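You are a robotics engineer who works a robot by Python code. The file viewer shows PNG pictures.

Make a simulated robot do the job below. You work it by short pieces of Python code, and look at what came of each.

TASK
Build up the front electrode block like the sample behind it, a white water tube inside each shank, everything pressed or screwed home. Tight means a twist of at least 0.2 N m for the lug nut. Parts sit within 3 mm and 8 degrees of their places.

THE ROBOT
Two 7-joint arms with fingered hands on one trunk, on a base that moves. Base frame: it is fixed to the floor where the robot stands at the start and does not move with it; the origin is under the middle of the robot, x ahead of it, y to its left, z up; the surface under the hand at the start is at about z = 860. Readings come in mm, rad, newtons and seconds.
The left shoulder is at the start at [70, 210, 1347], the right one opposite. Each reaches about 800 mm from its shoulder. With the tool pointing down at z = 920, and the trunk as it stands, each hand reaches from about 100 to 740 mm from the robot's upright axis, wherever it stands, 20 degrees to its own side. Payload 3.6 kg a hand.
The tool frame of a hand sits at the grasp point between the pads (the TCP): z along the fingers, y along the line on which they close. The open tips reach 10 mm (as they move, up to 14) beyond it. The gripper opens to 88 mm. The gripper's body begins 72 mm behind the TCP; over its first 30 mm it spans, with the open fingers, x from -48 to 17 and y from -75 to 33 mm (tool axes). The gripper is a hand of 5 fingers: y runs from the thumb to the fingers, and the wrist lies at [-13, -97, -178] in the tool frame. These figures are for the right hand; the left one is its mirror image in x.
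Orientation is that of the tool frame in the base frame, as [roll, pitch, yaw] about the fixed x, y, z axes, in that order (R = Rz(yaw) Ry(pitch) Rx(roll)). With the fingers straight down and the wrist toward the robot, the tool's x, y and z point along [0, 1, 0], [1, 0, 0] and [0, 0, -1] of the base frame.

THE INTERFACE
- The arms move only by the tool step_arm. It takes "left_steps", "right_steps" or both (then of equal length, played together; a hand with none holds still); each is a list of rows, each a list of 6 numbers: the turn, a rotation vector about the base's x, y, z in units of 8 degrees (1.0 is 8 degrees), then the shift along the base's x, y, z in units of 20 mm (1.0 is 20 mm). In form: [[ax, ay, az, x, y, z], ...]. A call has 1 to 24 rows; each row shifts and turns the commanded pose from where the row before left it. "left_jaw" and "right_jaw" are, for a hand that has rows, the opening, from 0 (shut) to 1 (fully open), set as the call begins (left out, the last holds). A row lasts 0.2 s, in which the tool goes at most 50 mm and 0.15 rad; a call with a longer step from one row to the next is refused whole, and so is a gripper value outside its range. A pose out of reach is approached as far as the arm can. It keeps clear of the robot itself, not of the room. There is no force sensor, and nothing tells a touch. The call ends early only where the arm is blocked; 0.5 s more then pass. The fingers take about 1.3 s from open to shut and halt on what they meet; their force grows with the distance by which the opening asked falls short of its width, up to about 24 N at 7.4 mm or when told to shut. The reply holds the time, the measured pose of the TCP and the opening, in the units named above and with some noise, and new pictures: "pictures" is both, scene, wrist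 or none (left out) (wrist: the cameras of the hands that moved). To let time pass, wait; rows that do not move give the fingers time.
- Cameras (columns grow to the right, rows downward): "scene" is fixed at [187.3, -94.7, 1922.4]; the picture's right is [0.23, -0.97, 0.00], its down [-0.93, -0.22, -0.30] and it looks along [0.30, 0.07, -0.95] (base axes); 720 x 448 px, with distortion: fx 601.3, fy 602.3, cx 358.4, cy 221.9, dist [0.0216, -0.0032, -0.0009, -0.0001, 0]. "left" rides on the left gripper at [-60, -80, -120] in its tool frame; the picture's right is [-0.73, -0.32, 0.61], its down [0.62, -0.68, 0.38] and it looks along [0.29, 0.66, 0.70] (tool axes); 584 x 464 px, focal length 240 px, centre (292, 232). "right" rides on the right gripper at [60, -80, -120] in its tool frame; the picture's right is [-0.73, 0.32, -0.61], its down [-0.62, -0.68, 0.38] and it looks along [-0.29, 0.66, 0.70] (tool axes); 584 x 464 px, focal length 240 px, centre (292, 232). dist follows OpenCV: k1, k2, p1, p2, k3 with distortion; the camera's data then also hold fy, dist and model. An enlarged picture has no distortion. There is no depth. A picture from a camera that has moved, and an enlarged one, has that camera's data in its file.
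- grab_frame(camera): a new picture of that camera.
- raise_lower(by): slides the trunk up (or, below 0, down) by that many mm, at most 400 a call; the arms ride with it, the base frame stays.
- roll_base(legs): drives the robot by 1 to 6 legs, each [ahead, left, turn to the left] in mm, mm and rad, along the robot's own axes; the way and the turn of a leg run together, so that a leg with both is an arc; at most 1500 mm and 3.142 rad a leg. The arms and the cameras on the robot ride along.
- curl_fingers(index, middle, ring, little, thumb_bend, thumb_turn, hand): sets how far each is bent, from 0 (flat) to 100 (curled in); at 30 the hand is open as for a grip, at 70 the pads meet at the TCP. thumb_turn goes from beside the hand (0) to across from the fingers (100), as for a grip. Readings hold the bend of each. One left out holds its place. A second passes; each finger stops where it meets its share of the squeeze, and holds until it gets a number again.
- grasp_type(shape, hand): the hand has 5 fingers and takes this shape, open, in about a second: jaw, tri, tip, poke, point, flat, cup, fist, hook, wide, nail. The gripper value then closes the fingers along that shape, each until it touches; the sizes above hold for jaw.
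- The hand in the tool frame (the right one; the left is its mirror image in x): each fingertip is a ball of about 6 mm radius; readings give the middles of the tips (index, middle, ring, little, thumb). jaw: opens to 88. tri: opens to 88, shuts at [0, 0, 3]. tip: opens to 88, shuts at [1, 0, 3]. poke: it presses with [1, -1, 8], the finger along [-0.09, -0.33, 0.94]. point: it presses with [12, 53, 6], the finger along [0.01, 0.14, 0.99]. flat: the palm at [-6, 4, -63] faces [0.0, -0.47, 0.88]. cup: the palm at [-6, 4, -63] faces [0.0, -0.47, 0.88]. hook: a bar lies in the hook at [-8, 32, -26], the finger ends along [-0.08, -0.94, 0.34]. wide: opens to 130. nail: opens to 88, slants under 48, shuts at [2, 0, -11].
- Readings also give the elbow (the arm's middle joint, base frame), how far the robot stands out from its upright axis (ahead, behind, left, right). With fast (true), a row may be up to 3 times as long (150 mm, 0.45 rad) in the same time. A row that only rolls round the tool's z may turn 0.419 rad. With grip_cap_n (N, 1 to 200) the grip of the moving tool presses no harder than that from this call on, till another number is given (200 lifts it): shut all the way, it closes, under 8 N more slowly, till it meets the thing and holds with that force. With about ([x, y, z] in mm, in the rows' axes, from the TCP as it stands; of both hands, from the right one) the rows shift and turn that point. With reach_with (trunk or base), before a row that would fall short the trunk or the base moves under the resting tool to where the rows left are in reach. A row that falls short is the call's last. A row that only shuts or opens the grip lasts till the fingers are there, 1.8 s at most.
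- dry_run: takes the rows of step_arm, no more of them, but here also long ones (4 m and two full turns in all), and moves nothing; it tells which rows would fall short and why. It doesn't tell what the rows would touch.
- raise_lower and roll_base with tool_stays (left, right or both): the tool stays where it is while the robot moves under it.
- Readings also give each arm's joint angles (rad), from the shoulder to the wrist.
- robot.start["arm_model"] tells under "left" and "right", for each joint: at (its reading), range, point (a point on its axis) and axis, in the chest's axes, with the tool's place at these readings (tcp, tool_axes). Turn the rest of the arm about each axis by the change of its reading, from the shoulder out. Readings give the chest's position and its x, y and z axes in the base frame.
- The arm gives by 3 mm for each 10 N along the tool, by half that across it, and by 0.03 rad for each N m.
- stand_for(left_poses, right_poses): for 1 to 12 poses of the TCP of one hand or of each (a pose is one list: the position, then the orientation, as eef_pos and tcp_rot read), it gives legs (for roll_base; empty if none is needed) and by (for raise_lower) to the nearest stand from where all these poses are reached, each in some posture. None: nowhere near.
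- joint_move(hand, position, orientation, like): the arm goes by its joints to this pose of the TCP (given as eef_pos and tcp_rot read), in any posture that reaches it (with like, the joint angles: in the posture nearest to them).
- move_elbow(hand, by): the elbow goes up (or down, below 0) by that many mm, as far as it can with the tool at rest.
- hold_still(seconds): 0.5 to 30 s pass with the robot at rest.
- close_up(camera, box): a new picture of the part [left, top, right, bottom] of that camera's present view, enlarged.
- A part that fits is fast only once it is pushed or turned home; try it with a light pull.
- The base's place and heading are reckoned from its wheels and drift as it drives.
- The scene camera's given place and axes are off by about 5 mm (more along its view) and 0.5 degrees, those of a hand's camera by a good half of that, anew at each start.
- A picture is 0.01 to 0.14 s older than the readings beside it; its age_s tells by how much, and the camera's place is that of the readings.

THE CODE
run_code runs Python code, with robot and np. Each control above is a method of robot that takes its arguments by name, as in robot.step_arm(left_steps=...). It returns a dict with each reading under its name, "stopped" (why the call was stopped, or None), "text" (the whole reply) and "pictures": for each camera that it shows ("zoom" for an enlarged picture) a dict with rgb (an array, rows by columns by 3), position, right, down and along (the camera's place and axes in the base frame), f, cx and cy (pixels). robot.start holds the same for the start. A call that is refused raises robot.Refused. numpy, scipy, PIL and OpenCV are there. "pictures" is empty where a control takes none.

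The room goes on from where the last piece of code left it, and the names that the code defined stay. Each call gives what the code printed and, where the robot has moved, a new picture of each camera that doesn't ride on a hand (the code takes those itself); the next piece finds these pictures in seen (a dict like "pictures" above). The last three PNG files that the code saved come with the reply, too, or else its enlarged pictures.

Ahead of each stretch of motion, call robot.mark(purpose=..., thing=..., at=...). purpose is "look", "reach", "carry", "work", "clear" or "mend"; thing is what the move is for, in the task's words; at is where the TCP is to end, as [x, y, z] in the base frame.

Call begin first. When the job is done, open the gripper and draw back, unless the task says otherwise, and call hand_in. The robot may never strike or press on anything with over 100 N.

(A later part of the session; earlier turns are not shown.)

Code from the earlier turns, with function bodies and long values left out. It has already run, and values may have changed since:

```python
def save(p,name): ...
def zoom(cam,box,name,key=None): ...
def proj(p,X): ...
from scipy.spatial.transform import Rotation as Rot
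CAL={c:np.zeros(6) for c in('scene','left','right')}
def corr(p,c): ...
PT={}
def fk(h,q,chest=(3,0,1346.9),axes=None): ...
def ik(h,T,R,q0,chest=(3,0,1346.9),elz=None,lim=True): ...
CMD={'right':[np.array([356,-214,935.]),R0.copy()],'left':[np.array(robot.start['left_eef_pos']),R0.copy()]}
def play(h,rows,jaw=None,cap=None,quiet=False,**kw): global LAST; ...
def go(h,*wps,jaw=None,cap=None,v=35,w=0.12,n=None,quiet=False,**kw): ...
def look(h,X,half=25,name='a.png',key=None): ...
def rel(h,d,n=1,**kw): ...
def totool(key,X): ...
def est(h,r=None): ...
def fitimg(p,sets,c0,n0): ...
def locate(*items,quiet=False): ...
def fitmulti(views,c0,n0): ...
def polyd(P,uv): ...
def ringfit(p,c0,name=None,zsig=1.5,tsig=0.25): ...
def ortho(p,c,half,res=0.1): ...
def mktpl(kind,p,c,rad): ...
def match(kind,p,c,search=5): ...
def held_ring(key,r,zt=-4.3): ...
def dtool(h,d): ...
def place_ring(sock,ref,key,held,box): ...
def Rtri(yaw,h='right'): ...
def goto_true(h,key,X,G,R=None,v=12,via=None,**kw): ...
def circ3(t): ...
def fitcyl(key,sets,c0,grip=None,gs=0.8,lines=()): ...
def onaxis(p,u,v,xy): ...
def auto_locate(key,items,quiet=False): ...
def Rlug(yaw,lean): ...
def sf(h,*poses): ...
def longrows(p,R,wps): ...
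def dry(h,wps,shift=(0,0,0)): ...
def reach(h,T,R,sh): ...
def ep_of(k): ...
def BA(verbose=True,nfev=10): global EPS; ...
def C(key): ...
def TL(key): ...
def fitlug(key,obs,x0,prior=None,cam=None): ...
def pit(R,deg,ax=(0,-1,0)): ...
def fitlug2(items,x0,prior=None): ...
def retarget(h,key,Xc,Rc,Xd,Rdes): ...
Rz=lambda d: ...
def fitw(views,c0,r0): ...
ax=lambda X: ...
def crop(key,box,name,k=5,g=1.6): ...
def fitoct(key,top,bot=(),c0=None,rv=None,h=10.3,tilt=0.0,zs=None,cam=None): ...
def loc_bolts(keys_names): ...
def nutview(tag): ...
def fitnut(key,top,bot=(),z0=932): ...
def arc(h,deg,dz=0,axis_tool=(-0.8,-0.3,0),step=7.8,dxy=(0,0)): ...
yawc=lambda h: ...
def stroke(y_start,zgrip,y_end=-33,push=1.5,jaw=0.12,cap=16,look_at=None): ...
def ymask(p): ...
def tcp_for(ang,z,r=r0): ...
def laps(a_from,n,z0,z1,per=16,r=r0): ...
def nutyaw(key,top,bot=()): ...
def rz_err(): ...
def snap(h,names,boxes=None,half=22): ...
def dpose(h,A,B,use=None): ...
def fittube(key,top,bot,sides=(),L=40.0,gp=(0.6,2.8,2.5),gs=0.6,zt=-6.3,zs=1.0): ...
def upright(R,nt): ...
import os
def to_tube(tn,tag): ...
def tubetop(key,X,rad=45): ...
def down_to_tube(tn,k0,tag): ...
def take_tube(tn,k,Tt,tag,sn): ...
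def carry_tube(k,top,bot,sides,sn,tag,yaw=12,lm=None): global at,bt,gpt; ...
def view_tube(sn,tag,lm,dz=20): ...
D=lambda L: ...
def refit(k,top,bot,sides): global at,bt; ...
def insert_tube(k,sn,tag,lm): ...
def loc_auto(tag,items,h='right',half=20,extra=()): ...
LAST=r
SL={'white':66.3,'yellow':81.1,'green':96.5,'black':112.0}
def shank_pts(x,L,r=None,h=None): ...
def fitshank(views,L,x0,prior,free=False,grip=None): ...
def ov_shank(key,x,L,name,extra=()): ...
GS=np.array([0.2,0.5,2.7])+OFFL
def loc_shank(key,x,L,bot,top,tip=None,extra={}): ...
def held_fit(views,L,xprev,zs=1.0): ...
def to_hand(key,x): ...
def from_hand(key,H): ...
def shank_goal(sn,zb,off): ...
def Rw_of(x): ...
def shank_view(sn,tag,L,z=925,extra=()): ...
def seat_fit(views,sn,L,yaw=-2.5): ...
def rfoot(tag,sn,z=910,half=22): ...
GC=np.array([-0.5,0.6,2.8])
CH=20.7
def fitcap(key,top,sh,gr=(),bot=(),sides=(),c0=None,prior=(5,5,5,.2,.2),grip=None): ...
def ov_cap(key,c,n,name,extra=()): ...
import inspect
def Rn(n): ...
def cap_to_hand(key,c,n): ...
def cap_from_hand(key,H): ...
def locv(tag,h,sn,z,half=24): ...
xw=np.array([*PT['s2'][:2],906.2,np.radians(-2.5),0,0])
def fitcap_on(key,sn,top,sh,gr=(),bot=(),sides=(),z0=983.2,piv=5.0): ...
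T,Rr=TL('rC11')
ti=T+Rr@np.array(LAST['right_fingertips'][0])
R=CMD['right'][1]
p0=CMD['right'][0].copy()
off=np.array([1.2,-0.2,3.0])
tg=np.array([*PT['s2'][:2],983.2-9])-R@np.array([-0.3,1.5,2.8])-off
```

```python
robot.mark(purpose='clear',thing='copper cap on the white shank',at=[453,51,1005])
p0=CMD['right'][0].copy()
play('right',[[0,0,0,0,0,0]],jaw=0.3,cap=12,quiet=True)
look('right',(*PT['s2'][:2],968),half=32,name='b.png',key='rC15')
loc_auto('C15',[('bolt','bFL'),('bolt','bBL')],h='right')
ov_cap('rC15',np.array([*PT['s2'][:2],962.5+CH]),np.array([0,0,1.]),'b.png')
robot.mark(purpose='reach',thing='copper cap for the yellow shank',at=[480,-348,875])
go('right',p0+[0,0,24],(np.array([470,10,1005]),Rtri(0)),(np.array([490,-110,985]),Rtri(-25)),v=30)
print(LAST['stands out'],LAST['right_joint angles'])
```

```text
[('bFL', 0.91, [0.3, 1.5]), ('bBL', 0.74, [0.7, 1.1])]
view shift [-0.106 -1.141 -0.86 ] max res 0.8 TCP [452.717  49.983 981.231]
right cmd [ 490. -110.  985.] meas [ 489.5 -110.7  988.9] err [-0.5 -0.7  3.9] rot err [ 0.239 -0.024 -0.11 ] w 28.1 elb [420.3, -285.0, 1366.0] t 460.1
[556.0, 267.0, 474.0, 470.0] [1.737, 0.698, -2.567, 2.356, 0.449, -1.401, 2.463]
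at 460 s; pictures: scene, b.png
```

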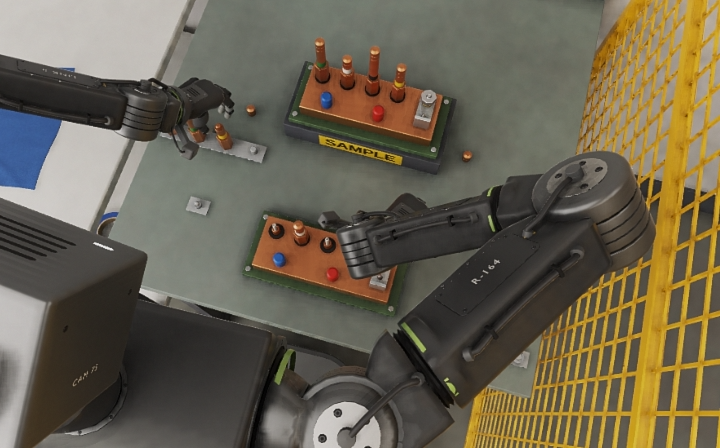

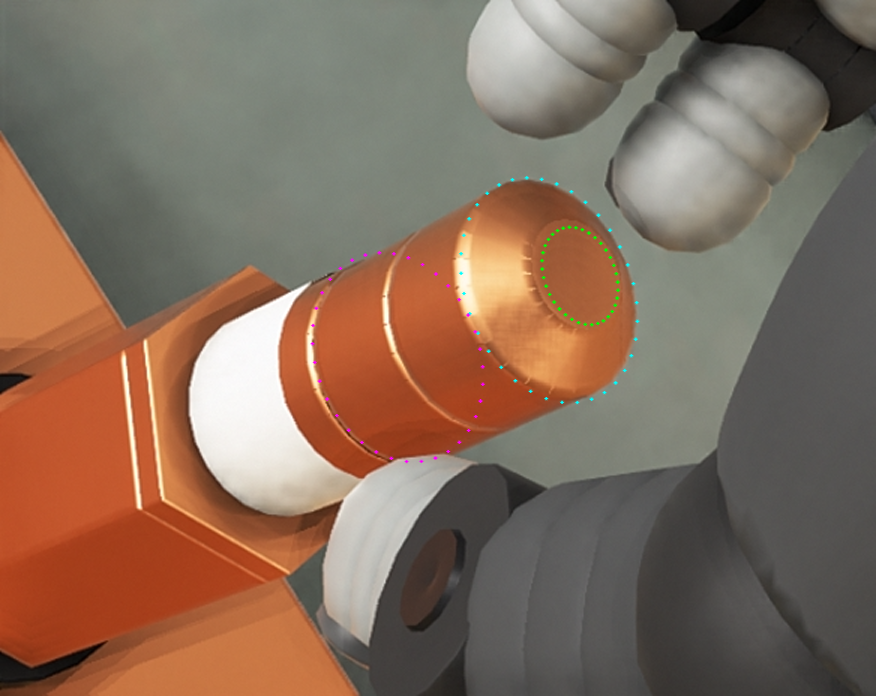

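```python
am=robot.start['arm_model']['right']
print(am if not isinstance(am,dict) else {k:v for k,v in am.items()})
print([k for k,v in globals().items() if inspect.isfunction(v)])
```

```text
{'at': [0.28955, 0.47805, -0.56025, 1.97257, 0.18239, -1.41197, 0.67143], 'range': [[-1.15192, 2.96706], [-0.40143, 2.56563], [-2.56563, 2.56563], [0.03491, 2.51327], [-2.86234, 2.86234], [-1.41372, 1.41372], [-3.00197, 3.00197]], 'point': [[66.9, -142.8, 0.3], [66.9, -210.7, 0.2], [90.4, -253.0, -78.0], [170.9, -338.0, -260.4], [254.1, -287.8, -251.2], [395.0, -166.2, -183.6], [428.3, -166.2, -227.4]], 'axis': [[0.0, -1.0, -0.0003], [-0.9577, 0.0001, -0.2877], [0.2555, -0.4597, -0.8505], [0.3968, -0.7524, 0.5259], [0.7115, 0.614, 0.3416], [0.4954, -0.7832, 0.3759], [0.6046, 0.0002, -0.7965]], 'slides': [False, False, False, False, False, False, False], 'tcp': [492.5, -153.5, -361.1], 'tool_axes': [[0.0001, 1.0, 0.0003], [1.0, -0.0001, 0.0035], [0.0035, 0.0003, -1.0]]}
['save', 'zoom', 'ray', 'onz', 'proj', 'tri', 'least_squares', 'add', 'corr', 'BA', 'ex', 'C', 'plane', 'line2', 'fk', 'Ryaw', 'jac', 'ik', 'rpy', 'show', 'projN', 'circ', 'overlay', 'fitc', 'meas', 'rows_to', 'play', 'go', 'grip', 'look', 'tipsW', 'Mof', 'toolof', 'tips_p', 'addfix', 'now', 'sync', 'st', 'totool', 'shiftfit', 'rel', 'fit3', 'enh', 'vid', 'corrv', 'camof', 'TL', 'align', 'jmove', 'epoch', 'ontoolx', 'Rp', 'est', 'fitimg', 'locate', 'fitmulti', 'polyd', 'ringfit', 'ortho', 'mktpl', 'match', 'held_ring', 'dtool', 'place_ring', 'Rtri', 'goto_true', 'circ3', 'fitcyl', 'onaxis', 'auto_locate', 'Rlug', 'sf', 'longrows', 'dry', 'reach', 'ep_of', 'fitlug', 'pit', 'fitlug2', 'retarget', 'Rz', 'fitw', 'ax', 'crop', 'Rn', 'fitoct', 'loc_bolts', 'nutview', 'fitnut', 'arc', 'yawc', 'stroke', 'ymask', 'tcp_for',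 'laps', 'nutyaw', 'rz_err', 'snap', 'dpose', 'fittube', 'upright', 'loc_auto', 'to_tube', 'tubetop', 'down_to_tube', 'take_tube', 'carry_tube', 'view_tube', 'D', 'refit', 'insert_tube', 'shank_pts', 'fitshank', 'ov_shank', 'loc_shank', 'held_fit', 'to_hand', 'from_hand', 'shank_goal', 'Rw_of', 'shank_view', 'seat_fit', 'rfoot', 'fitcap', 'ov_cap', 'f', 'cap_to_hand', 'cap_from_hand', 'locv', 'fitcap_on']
at 460 s; pictures: none, as the robot has not moved
```

```python
q0=np.array(LAST['right_joint angles']); ch=np.array(LAST['chest position'])
def simj(h,q0,q,ch,n=11):
    for s in np.linspace(0,1,n):
        T,R,P=fk(h,q0+(q-q0)*s,ch); print(round(s,1),'tcp',T.round(),'z',R[:,2].round(2),'elb',P[3].round(),'wr',P[5].round())
print(fk('right',q0,ch)[2][3])
for T,yaw in (((480,-335,930),-35),((480,-335,930),-50)):
  for qs,elz in ((np.array([-0.1,0.5,-0.4,1.9,0.3,-0.9,0.0]),1075),(q0,1330)):
    q,e,el=ik('right',np.array(T,float),Rtri(yaw),qs,chest=ch,elz=elz); print(T,yaw,q.round(2),round(e,1),el.round())
    if yaw==-35: simj('right',q0,q,ch)
```

```text
[ 422.844 -286.15  1365.47 ]
(480, -335, 930) -35 [-0.35  0.38  0.36  2.    0.13 -1.17  0.49] 0.0 [ 107. -225. 1075.]
0.0 tcp [ 489. -110.  993.] z [ 0.02 -0.05 -1.  ] elb [ 423. -286. 1365.] wr [ 393.  -73. 1168.]
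0.1 tcp [491. -20. 991.] z [-0.01  0.08 -1.  ] elb [ 431. -273. 1319.] wr [ 396.  -24. 1170.]
0.2 tcp [ 493.   56. 1006.] z [-0.02  0.2  -0.98] elb [ 429. -262. 1273.] wr [ 400.   15. 1182.]
0.3 tcp [ 504.  111. 1033.] z [-0.01  0.32 -0.95] elb [ 417. -251. 1227.] wr [ 410.   40. 1199.]
0.4 tcp [ 527.  136. 1062.] z [ 0.02  0.41 -0.91] elb [ 395. -243. 1184.] wr [ 427.   46. 1215.]
0.5 tcp [ 560.  128. 1082.] z [ 0.08  0.47 -0.88] elb [ 365. -237. 1145.] wr [ 450.   32. 1223.]
0.6 tcp [ 596.   85. 1083.] z [ 0.15  0.48 -0.86] elb [ 325. -232. 1112.] wr [ 473.   -3. 1219.]
0.7 tcp [ 619.    9. 1060.] z [ 0.21  0.42 -0.88] elb [ 278. -229. 1087.] wr [ 486.  -56. 1199.]
0.8 tcp [ 615.  -93. 1018.] z [ 0.22  0.3  -0.93] elb [ 225. -227. 1072.] wr [ 482. -125. 1168.]
0.9 tcp [ 570. -212.  968.] z [ 0.15  0.14 -0.98] elb [ 167. -226. 1067.] wr [ 452. -202. 1133.]
1.0 tcp [ 480. -335.  930.] z [ 0.   -0.05 -1.  ] elb [ 107. -225. 1075.] wr [ 393. -281. 1105.]
(480, -335, 930) -35 [ 1.63  1.4  -2.57  2.    0.16 -0.91  2.05] 0.0 [ 246. -401. 1328.]
0.0 tcp [ 489. -110.  993.] z [ 0.02 -0.05 -1.  ] elb [ 423. -286. 1365.] wr [ 393.  -73. 1168.]
0.1 tcp [ 496. -126.  986.] z [ 0.01 -0.03 -1.  ] elb [ 410. -303. 1361.] wr [ 401.  -89. 1162.]
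0.2 tcp [ 503. -143.  979.] z [ 0.01 -0.02 -1.  ] elb [ 395. -319. 1356.] wr [ 409. -106. 1155.]
0.3 tcp [ 507. -162.  973.] z [ 0.01 -0.01 -1.  ] elb [ 380. -333. 1352.] wr [ 414. -125. 1149.]
0.4 tcp [ 510. -183.  966.] z [ 0.01 -0.01 -1.  ] elb [ 363. -347. 1347.] wr [ 418. -145. 1143.]
0.5 tcp [ 512. -206.  960.] z [ 0.01 -0.01 -1.  ] elb [ 345. -359. 1343.] wr [ 419. -166. 1136.]
0.6 tcp [ 510. -230.  954.] z [ 0.01 -0.01 -1.  ] elb [ 327. -370. 1340.] wr [ 419. -188. 1130.]
0.7 tcp [ 507. -255.  947.] z [ 0.01 -0.01 -1.  ] elb [ 308. -380. 1336.] wr [ 416. -211. 1123.]
0.8 tcp [ 501. -281.  941.] z [ 0.01 -0.02 -1.  ] elb [ 288. -388. 1333.] wr [ 411. -234. 1117.]
0.9 tcp [ 492. -308.  936.] z [ 0.01 -0.04 -1.  ] elb [ 267. -395. 1331.] wr [ 403. -258. 1111.]
1.0 tcp [ 480. -335.  930.] z [ 0.   -0.05 -1.  ] elb [ 246. -401. 1328.] wr [ 393. -281. 1105.]
(480, -335, 930) -50 [-0.31  0.41  0.27  2.   -0.04 -1.32  0.82] 0.0 [ 120. -231. 1075.]
(480, -335, 930) -50 [ 1.63  1.3  -2.57  2.    0.32 -1.09  2.26] 0.0 [ 277. -392. 1330.]
at 460 s; pictures: none, as the robot has not moved
```

```python
T=np.array([545,-118,945.]); R=Rtri(-42)
print(dry('right',[(T,R)]))
qq=q0.copy()
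for elz in (1360,1300,1250,1200,1150,1100,1070):
    qq,e,el=ik('right',T+[0,0,4],R,qq,chest=ch,elz=elz); print(qq.round(2),round(e,1),el.round())
```

```text
['every row is in reach']
[ 1.68  0.5  -2.57  2.02  0.72 -1.28  2.64] 0.0 [ 455. -233. 1355.]
[ 1.52  0.66 -2.33  2.02  0.64 -1.41  2.46] 0.2 [ 431. -272. 1316.]
[ 1.52  0.66 -2.33  2.01  0.63 -1.41  2.45] 0.8 [ 430. -273. 1315.]
[ 1.51  0.67 -2.32  2.01  0.63 -1.41  2.45] 1.4 [ 430. -274. 1314.]
[ 1.5   0.67 -2.31  2.01  0.62 -1.41  2.44] 2.0 [ 429. -275. 1312.]
[ 1.5   0.68 -2.31  2.01  0.62 -1.41  2.44] 2.6 [ 428. -277. 1311.]
[ 1.49  0.68 -2.3   2.01  0.62 -1.41  2.43] 3.0 [ 427. -277. 1310.]
at 460 s; pictures: scene
```

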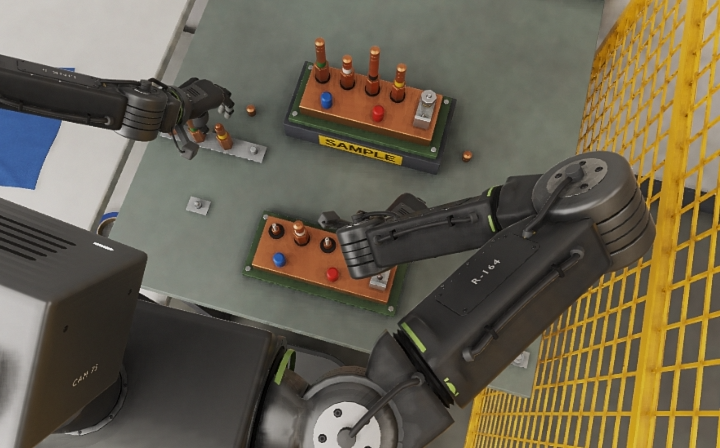

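```python
def swing(T,yaw):
    R=Rtri(yaw); qq=q0.copy(); out=[]
    for elz in (1340,1300,1250,1200,1150,1100):
        qq,e,el=ik('right',np.array(T,float),R,qq,chest=ch,elz=elz); out.append((el,qq.copy(),e))
    return out
for T in ((545,-100,945),(570,-100,930),(590,-130,915),(600,-200,900),(640,-210,900)):
    for yaw in (-15,0,15):
        o=swing(T,yaw); print(T,yaw,'miny',min(a[0][1] for a in o).round(),'endz',o[-1][0].round(),'min j5',min(a[1][5] for a in o).round(2))
```

```text
(545, -100, 945) -15 miny -331.0 endz [ 229. -276. 1100.] min j5 -1.41
(545, -100, 945) 0 miny -346.0 endz [ 209. -281. 1100.] min j5 -1.23
(545, -100, 945) 15 miny -358.0 endz [ 198. -282. 1100.] min j5 -1.1
(570, -100, 930) -15 miny -320.0 endz [ 248. -269. 1100.] min j5 -1.35
(570, -100, 930) 0 miny -335.0 endz [ 230. -276. 1100.] min j5 -1.17
(570, -100, 930) 15 miny -346.0 endz [ 220. -278. 1100.] min j5 -1.04
(590, -130, 915) -15 miny -326.0 endz [ 246. -270. 1100.] min j5 -1.24
(590, -130, 915) 0 miny -338.0 endz [ 231. -275. 1100.] min j5 -1.07
(590, -130, 915) 15 miny -348.0 endz [ 224. -277. 1100.] min j5 -0.97
(600, -200, 900) -15 miny -346.0 endz [ 225. -277. 1100.] min j5 -1.07
(600, -200, 900) 0 miny -357.0 endz [ 216. -279. 1100.] min j5 -0.94
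(600, -200, 900) 15 miny -362.0 endz [ 215. -279. 1100.] min j5 -0.89
(640, -210, 900) -15 miny -333.0 endz [ 258. -264. 1100.] min j5 -1.04
(640, -210, 900) 0 miny -343.0 endz [ 251. -268. 1100.] min j5 -0.92
(640, -210, 900) 15 miny -348.0 endz [ 252. -267. 1100.] min j5 -0.89
at 460 s; pictures: none, as the robot has not moved
```

```python
go('right',(np.array([572,-92,935.]),Rtri(-13)),v=35)
print(LAST['stands out'],LAST['right_joint angles'])
r=robot.move_elbow(hand='right',by=-(LAST['right_elbow'][2]-1085)); LAST=r
print(r['stopped'],r['right_elbow'],r['right_joint angles'],r['stands out'],r['right_eef_pos'],r['time_s'])
```

```text
right cmd [572. -92. 935.] meas [568.9 -94.5 939.4] err [-3.1 -2.5  4.4] rot err [-0.177  0.006  0.041] w 28.1 elb [413.1, -291.9, 1306.3] t 461.4
[556.0, 267.0, 473.0, 477.0] [1.475, 0.742, -2.3, 2.005, 0.349, -1.164, 2.063]
None [232.1, -251.6, 1084.6] [0.117, 0.559, -0.553, 2.002, -0.012, -1.367, 0.906] [556.0, 267.0, 474.0, 434.0] [568.3, -93.4, 937.9] 463.6
at 464 s; pictures: scene
```

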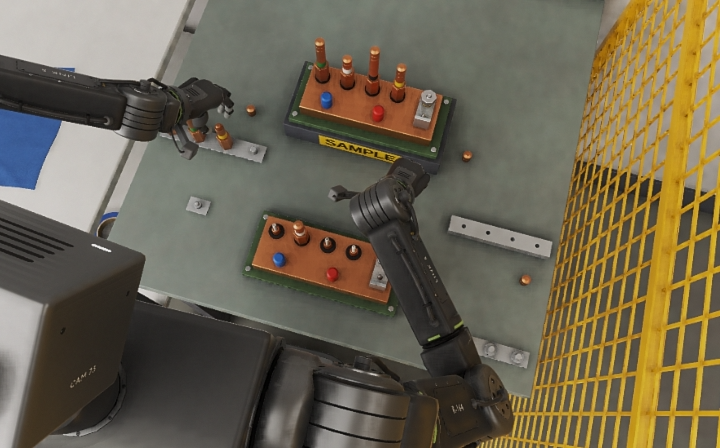

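```python
R4=Rtri(-35)
c4g=PT['cap4'].copy(); print(c4g)
t=c4g+[0,0,-9+26]-R4@GC-np.array([-0.8,0.3,3.5])
wp=[(np.array([520,-250,932.]),Rtri(-30)),(t+[3,8,12],R4),(t,R4)]
print(dry('right',wp))
go('right',*wp,v=35)
print(LAST['stands out'],LAST['right_joint angles'])
look('right',c4g-[0,0,9],half=30,name='a.png',key='rD0'); ov_cap('rD0',c4g,np.array([0,0,1.]),'a.png')
save(robot.grab_frame(camera='right')['pictures']['right'],'b.png')
```

```text
[ 479.868 -347.505  880.878]
['every row is in reach']
right cmd [ 480.459 -346.913  897.137] meas [ 479.1 -347.5  900.7] err [-1.359 -0.587  3.563] rot err [-0.209  0.104  0.212] w 28.1 elb [119.1, -343.2, 1168.1] t 466.5
[556.0, 267.0, 472.0, 528.0] [-0.471, 0.915, 0.01, 1.906, 0.173, -0.981, 1.129]
at 466 s; pictures: scene, a.png, b.png
```

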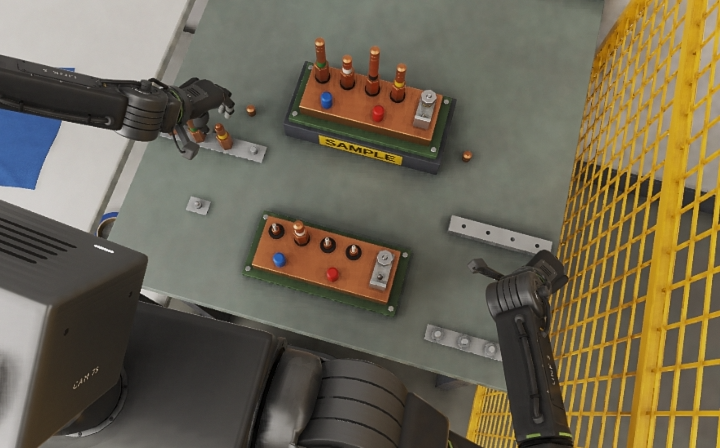

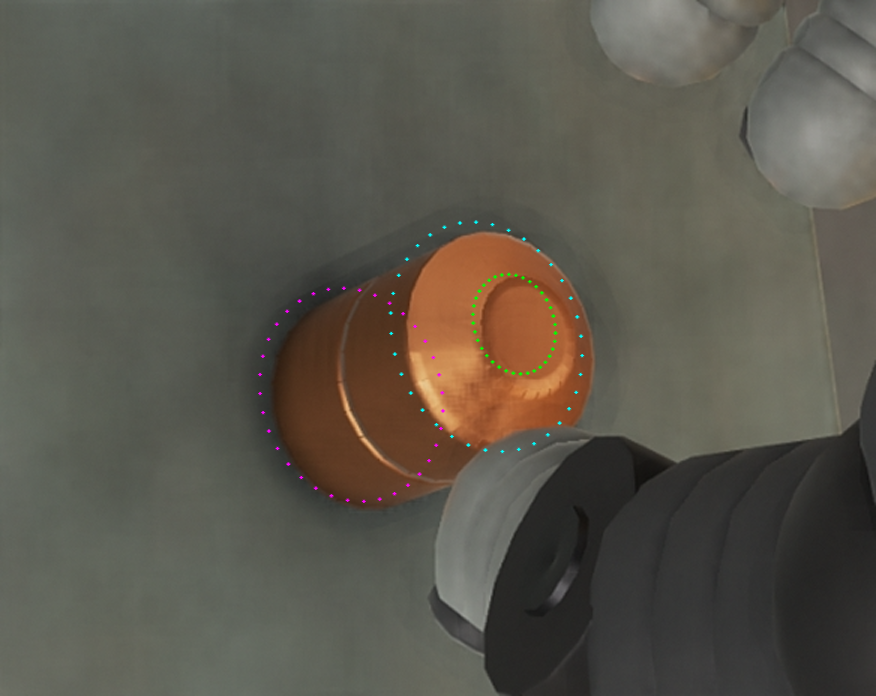

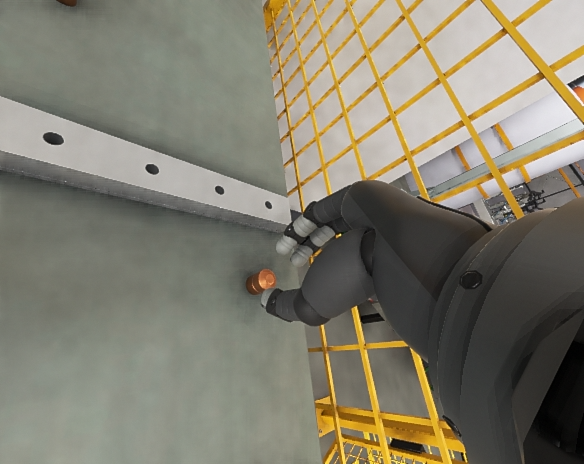

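```python
xy0=np.array([PT['ty'][0],PT['ty'][1],863.5,np.radians(-2.5),0,0])
look('left',(PT['ty'][0],PT['ty'][1],905),half=60,name='a.png',key='lY1')
loc_auto('Y1',[('captop','cap1'),('peg','wpeg')],h='left')
ov_shank('lY1',xy0,SL['yellow'] if isinstance(SL,dict) and 'yellow' in SL else 81.1,'a.png')
print(SL,PT['wpeg'],PT['cap1'],GS,CMD['left'],TL('lY1'))
```

```text
[('cap1', 0.24, [-0.6, -6.0]), ('wpeg', 0.34, [4.5, -6.0])]
{'white': 66.3, 'yellow': 81.1, 'green': 96.5, 'black': 112.0} [482.42  258.779 876.228] [689.958 216.765 880.904] [-0.4  -0.76  1.62] [array([612.433, 243.304, 964.   ]), array([[ 0.422,  0.906,  0.044],
       [ 0.906, -0.423,  0.024],
       [ 0.04 ,  0.03 , -0.999]])] (array([612.673, 243.497, 965.907]), array([[ 0.423,  0.905,  0.041],
       [ 0.905, -0.424,  0.024],
       [ 0.039,  0.027, -0.999]]))
at 466 s; pictures: a.png
```

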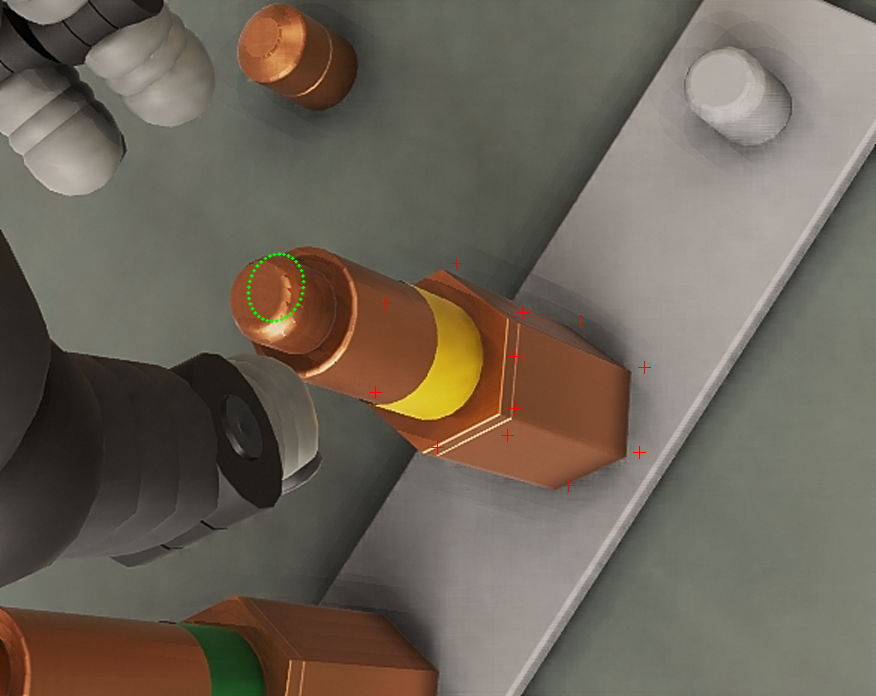

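```python
L=81.1
bot=D([(630,372),(627,456),(556,489)]); top=D([(445,270),(506,317),(501,414),(421,454)]); tip=D([(262,291)])[0]
xy=fitshank([('lY1',bot,top,tip)],L,xy0,np.array([5,5,2,.2,.02,.02]))
ov_shank('lY1',xy,L,'a.png')
B,Tp,tp,nS=shank_pts(xy,L); neck=tp-17.5*nS; print(tp,neck,totool('lY1',neck))
```

```text
bottom [613.098 245.254 863.49 ] yaw -2.4 lean [0.035 0.025] [] res 1.2
[613.147 245.289 944.59 ] [613.137 245.282 927.09 ] [ 0.295 -1.37  38.836]
at 466 s; pictures: a.png
```

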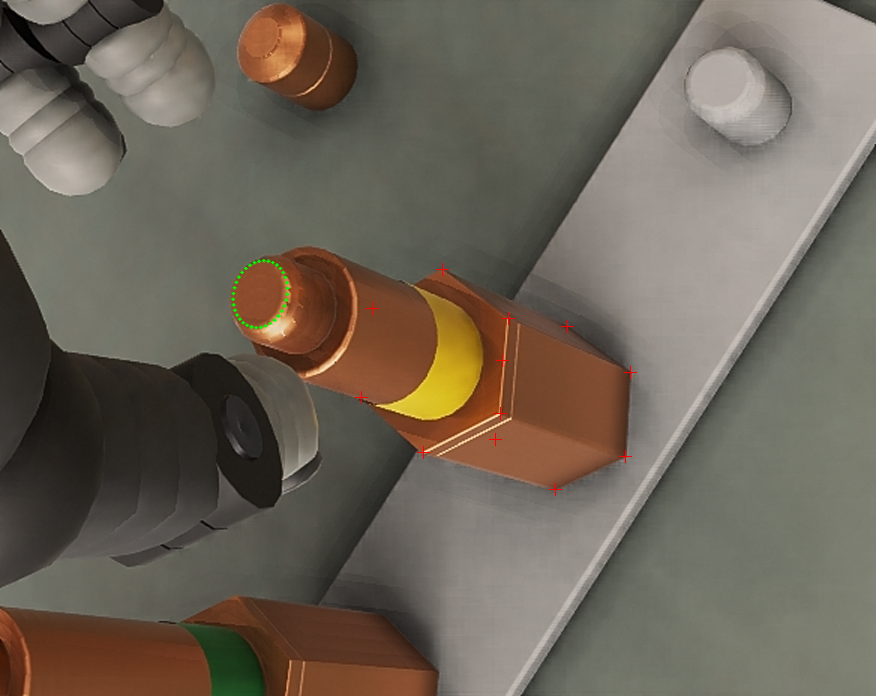

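```python
robot.mark(purpose='reach',thing='yellow shank',at=[613,245,929])
goto_true('left','lY1',neck,GS,v=14)
look('left',(xy[0],xy[1],905),half=55,name='a.png',key='lY2'); ov_shank('lY2',xy,L,'a.png'); print(totool('lY2',neck),LAST['left_fingertips'])
```

```text
left cmd [613.682 245.091 926.839] meas [612.9 245.8 927.5] err [-0.782  0.709  0.661] rot err [-0.023  0.352 -0.106] w 25.8 elb [421.5, 499.5, 1288.8] t 467.6
[-0.456 -0.023  1.857] [[-8.0, 19.5, 4.2], [6.7, 21.0, 3.4], [21.1, -6.3, -46.4], [30.3, -7.5, -51.7], [0.1, -21.2, 3.1]]
at 468 s; pictures: scene, a.png
```

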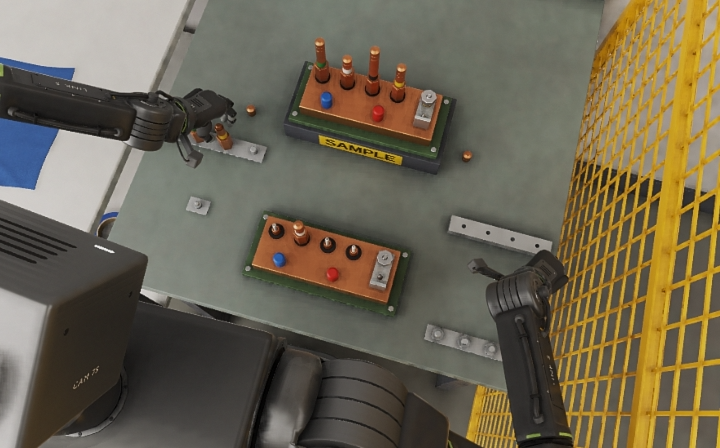

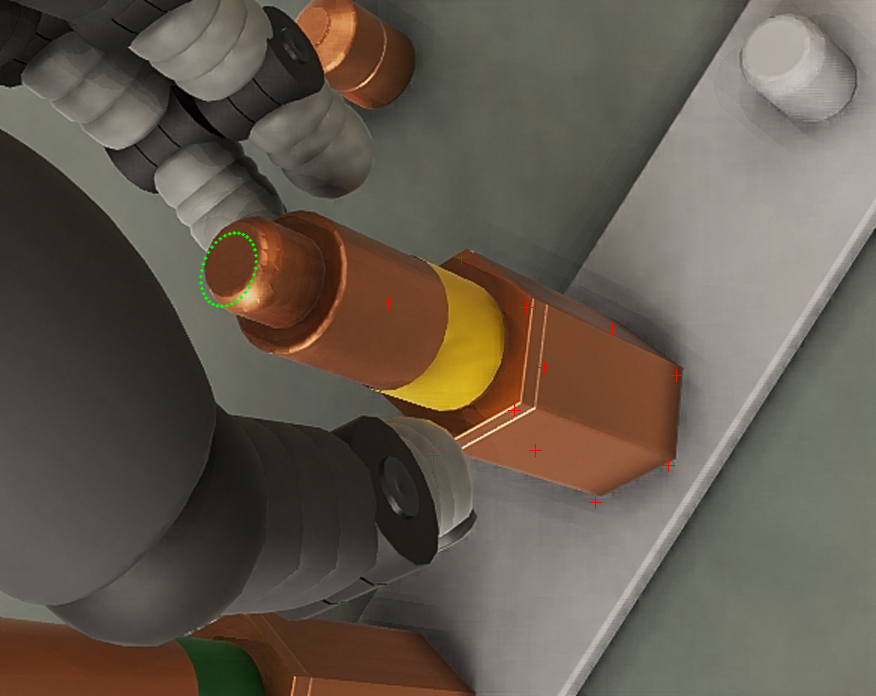

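```python
loc_shank('lY2',xy,L,D([(683,367),(676,458),(601,495)]),D([(469,249),(533,298),(522,403)]),tip=D([(230,264)])[0])
print(totool('lY2',neck))
goto_true('left','lY2',neck,GS,n=1,jaw=0.07,cap=14); print(LAST['left_fingertips'])
robot.mark(purpose='carry',thing='yellow shank to the right-hand socket',at=[451,-42,972])
rel('left',[0,0,32],n=4); print(LAST['left_fingertips'])
look('left',(xy[0],xy[1],937),half=55,name='a.png',key='lY3'); x3=xy+[0,0,32,0,0,0]; ov_shank('lY3',x3,L,'a.png')
```

```text
view shift [ 0.646  1.335 -0.653] max res 2.2 TCP [613.924 246.977 928.315]
[-1.916 -0.025  1.15 ]
left cmd [613.68  243.399 927.27 ] meas [612.2 244.8 927.3] err [-1.48   1.401  0.03 ] rot err [ 0.005  0.276 -0.051] w 12.0 elb [423.9, 497.6, 1284.7] t 468.3
[[-8.0, 9.8, 3.7], [6.5, 8.9, 3.6], [21.1, -6.3, -46.4], [30.3, -7.5, -51.7], [1.0, -13.7, 3.0]]
left cmd [613.68  243.399 959.27 ] meas [611.7 242.7 959. ] err [-1.98  -0.699 -0.27 ] rot err [ 0.005  0.276 -0.051] w 8.9 elb [421.5, 504.9, 1310.6] t 469.7
[[-7.9, 9.4, 3.1], [7.1, 9.1, 3.9], [20.7, -5.0, -53.8], [30.1, -6.0, -57.9], [0.1, -11.5, 1.5]]
at 470 s; pictures: scene, a.png
```

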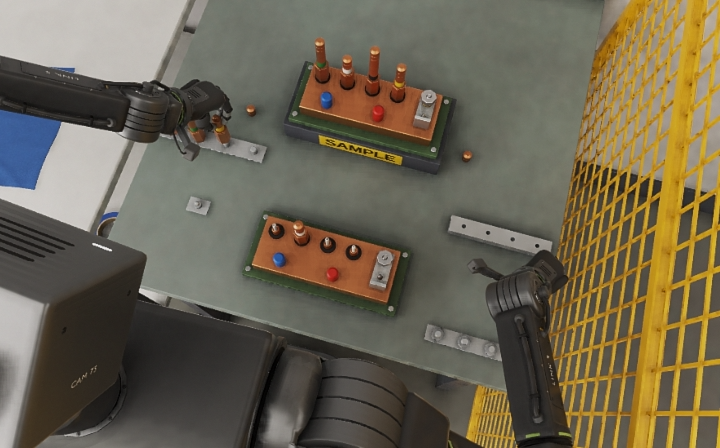

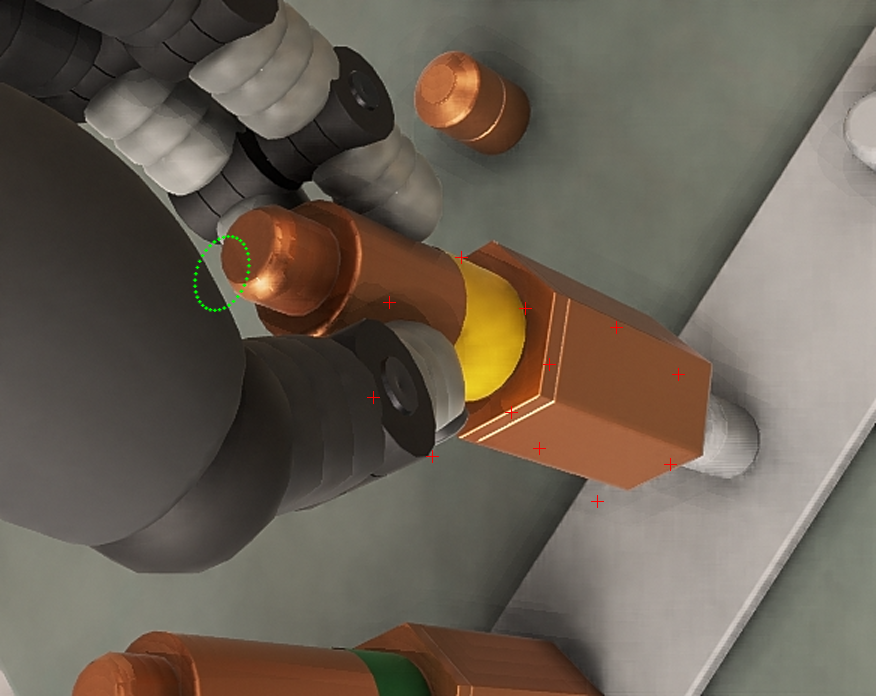

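```python
bot=D([(712,363),(702,455),(627,490)]); top=D([(494,242),(556,292),(541,395),(459,436)]); tip=D([(248,245)])[0]
x3=held_fit([('lY3',bot,top,tip)],L,x3,zs=2.0); HS=to_hand('lY3',x3); print(HS[0])
offL=TL('lY3')[0]-CMD['left'][0]; print(offL)
t,Rd=shank_goal('s4',949,np.array([0,0,1.]))
print(t,yawc('left'),np.degrees(Rot.from_matrix(Rd@CMD['left'][1].T).as_rotvec()))
wp=[(np.array([590,200,990.]),Rd),(np.array([535,60,t[2]+4]),Rd),(np.array([490,-22,t[2]+4]),Rd),(t,Rd)]
print(dry('left',wp+[(t-[0,0,50],Rd)]))
```

```text
bottom [609.852 241.172 895.245] yaw -3.9 lean [ 1.418 -0.008] [] res 1.1
[-3.809 -4.017 62.294]
[-1.016 -1.912 -1.55 ]
[ 452.265  -42.094 1010.526] -25.034328558790865 [-0.022 -1.133  1.433]
['every row is in reach']
at 470 s; pictures: scene
```

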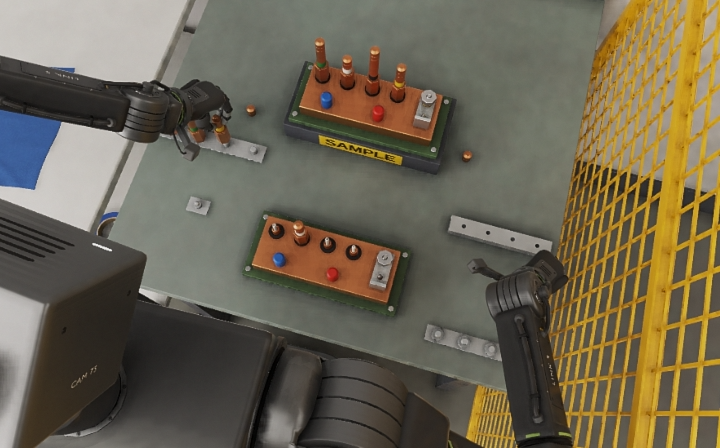

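```python
go('left',*wp,v=30); print(LAST['left_fingertips'],LAST['left_joint angles'])
look('left',(*PT['s4'][:2],965),half=62,name='a.png',key='lY4')
loc_auto('Y4',[('bolt','bFR'),('bolt','bBR'),('bolt','bFL')],h='left')
x4=from_hand('lY4',HS); print(x4[:3],np.degrees(x4[3:])); ov_shank('lY4',x4,L,'a.png',extra=[(PT['u4'],3),(PT['s4']-[0,0,15],13.85)])
save(robot.grab_frame(camera='left')['pictures']['left'],'b.png')
look('right',(*PT['s4'][:2],965),half=50,name='c.png',key='rY4')
```

```text
left cmd [ 452.265  -42.094 1010.526] meas [ 450.8  -41.8 1009.5] err [-1.465  0.294 -1.026] rot err [-0.061  0.252  0.132] w 9.9 elb [472.6, 252.0, 1296.2] t 473.5
[[-7.6, 7.1, 2.6], [8.3, 8.2, 2.8], [21.4, -3.6, -54.8], [31.1, -4.8, -58.7], [0.1, -11.5, 1.5]] [1.442, -0.143, -2.025, 1.897, 0.607, -1.414, 1.883]
[('bFR', 0.88, [-0.7, -0.3]), ('bBR', 0.8, [-0.7, -0.2])]
view shift [0.689 0.261 0.004] max res 0.2 TCP [ 452.63   -42.849 1010.179]
[451.032 -43.297 947.662] [-2.465 -0.085  0.314]
at 474 s; pictures: scene, a.png, b.png, c.png
```

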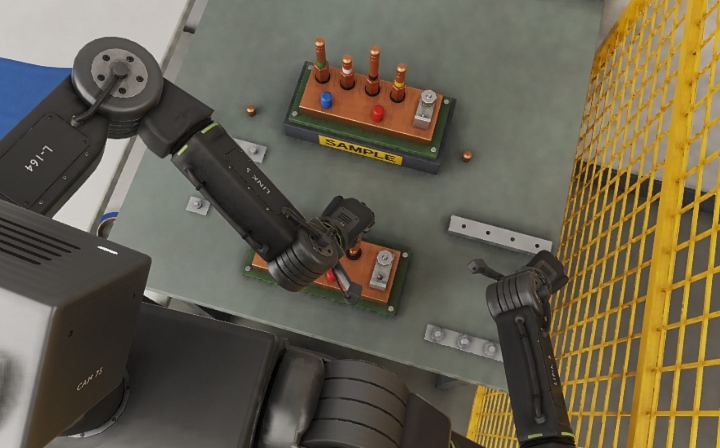

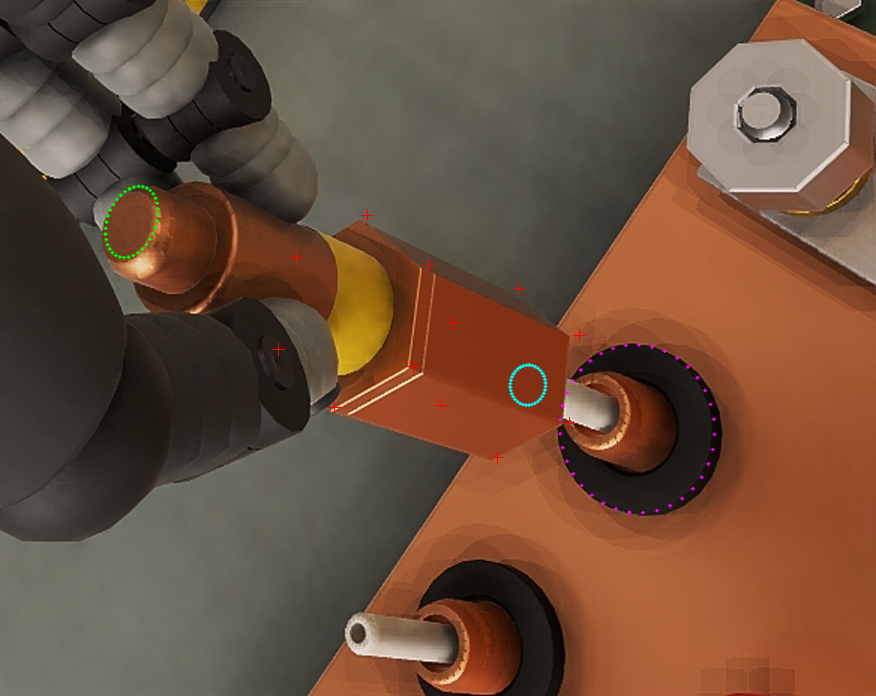

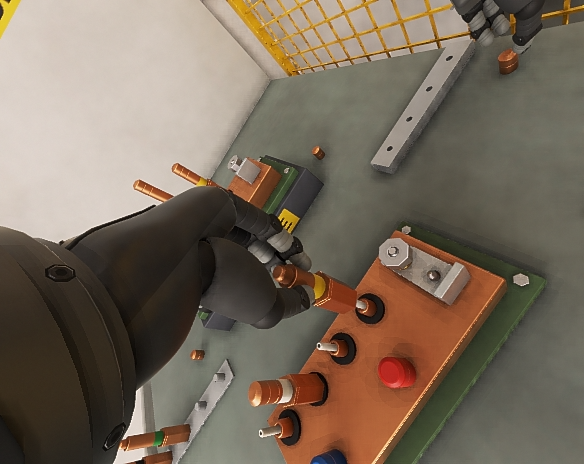

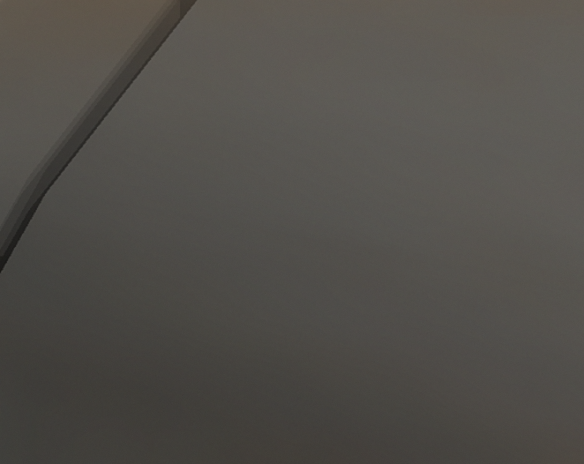

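```python
v4=('lY4',D([(570,337),(564,424),(492,460)]),D([(360,220),(421,267),(409,367),(331,410)]),D([(130,222)])[0])
x4b=held_fit([v4],L,x4,zs=1.0)
p=corr(robot.grab_frame(camera='scene')['pictures']['scene'],CAL['scene']); u=proj(p,(*PT['s4'][:2],945)); print(u)
zoom('scene',[int(u[0]-45),int(u[1]-28),int(u[0]+45),int(u[1]+28)],'x.png','sY4'); os.remove('x.png')
ov_shank('sY4',x4b,L,'a.png',extra=[(PT['u4'],3),(PT['s4']-[0,0,15],13.85),(PT['redtop'],8),(PT['stud'],3)])
crop('sY4',(200,60,560,400),'b.png',k=2.5,g=1.8)
```

```text
bottom [451.848 -42.236 947.781] yaw -0.6 lean [-0.231 -0.339] [] res 1.4
[353.685 245.998]
at 474 s; pictures: a.png, b.png
```

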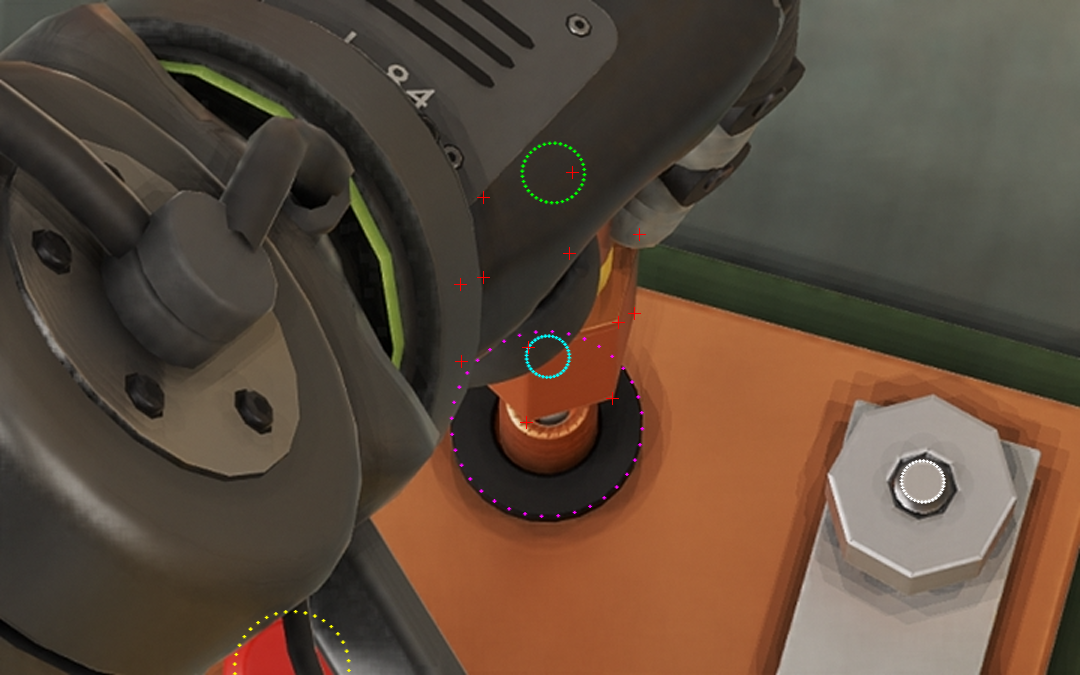

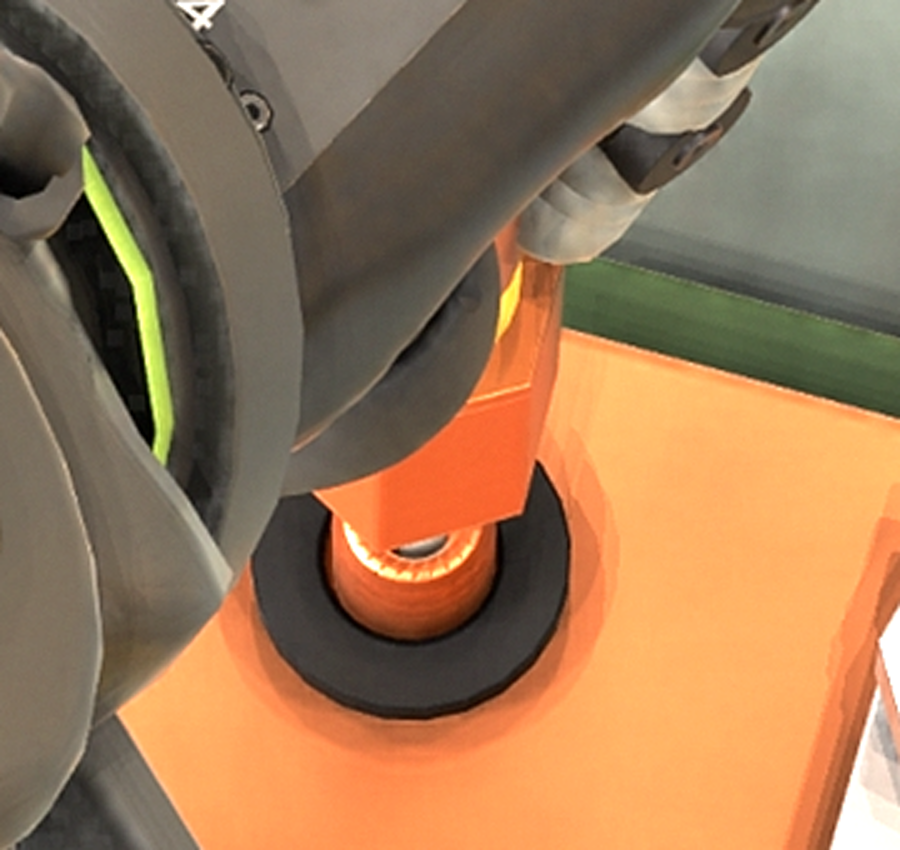

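```python
x4c=held_fit([v4,('sY4',D([(527,424),(614,399)]),D([(619,322)]),None)],L,x4,zs=1.0)
HS=to_hand('lY4',x4c)
t,Rd=retarget('left','lY4',x4c[:3],Rw_of(x4c),[*PT['s4'][:2],922],Rz(-2.5))
print(t-CMD['left'][0])
go('left',(t+[0,0,20],Rd),(t,Rd),v=9); print(LAST['left_fingertips'])
look('left',(*PT['s4'][:2],945),half=55,name='a.png',key='lY5')
loc_auto('Y5',[('bolt','bFR'),('bolt','bBR')],h='left')
x5=from_hand('lY5',HS); print(x5[:3],np.degrees(x5[3:])); ov_shank('lY5',x5,L,'a.png',extra=[(PT['s4']-[0,0,15],13.85)])
def scene_z(sn,z,key,x=None,L=None,name='b.png',w=36):
    p=corr(robot.grab_frame(camera='scene')['pictures']['scene'],CAL['scene']); u=proj(p,(*PT[sn][:2],z))
    zoom('scene',[int(u[0]-w),int(u[1]-w*0.62),int(u[0]+w),int(u[1]+w*0.62)],name,key)
    if x is not None: ov_shank(key,x,L,name,extra=[(PT[sn]-[0,0,15],13.85)])
scene_z('s4',935,'sY5',x5,L)
```

```text
bottom [451.708 -42.31  947.916] yaw -0.5 lean [-0.155 -0.296] [] res 1.3
[ -0.539   0.145 -25.917]
left cmd [451.726 -41.95  984.609] meas [450.9 -41.3 984.6] err [-0.826  0.65  -0.009] rot err [-0.097  0.185  0.094] w 7.3 elb [465.1, 262.2, 1257.6] t 474.9
[[-8.0, 9.2, 3.0], [7.6, 8.7, 3.5], [21.4, -3.6, -54.8], [31.1, -4.8, -58.7], [0.1, -11.5, 1.5]]
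[('bFR', 0.89, [-1.0, -0.1]), ('bBR', 0.72, [-0.8, 0.1])]
view shift [ 1.019 -0.055 -0.312] max res 0.5 TCP [451.912 -41.549 985.092]
[451.036 -41.31  922.826] [-2.44  -0.014 -0.19 ]
at 475 s; pictures: scene, a.png, b.png
```

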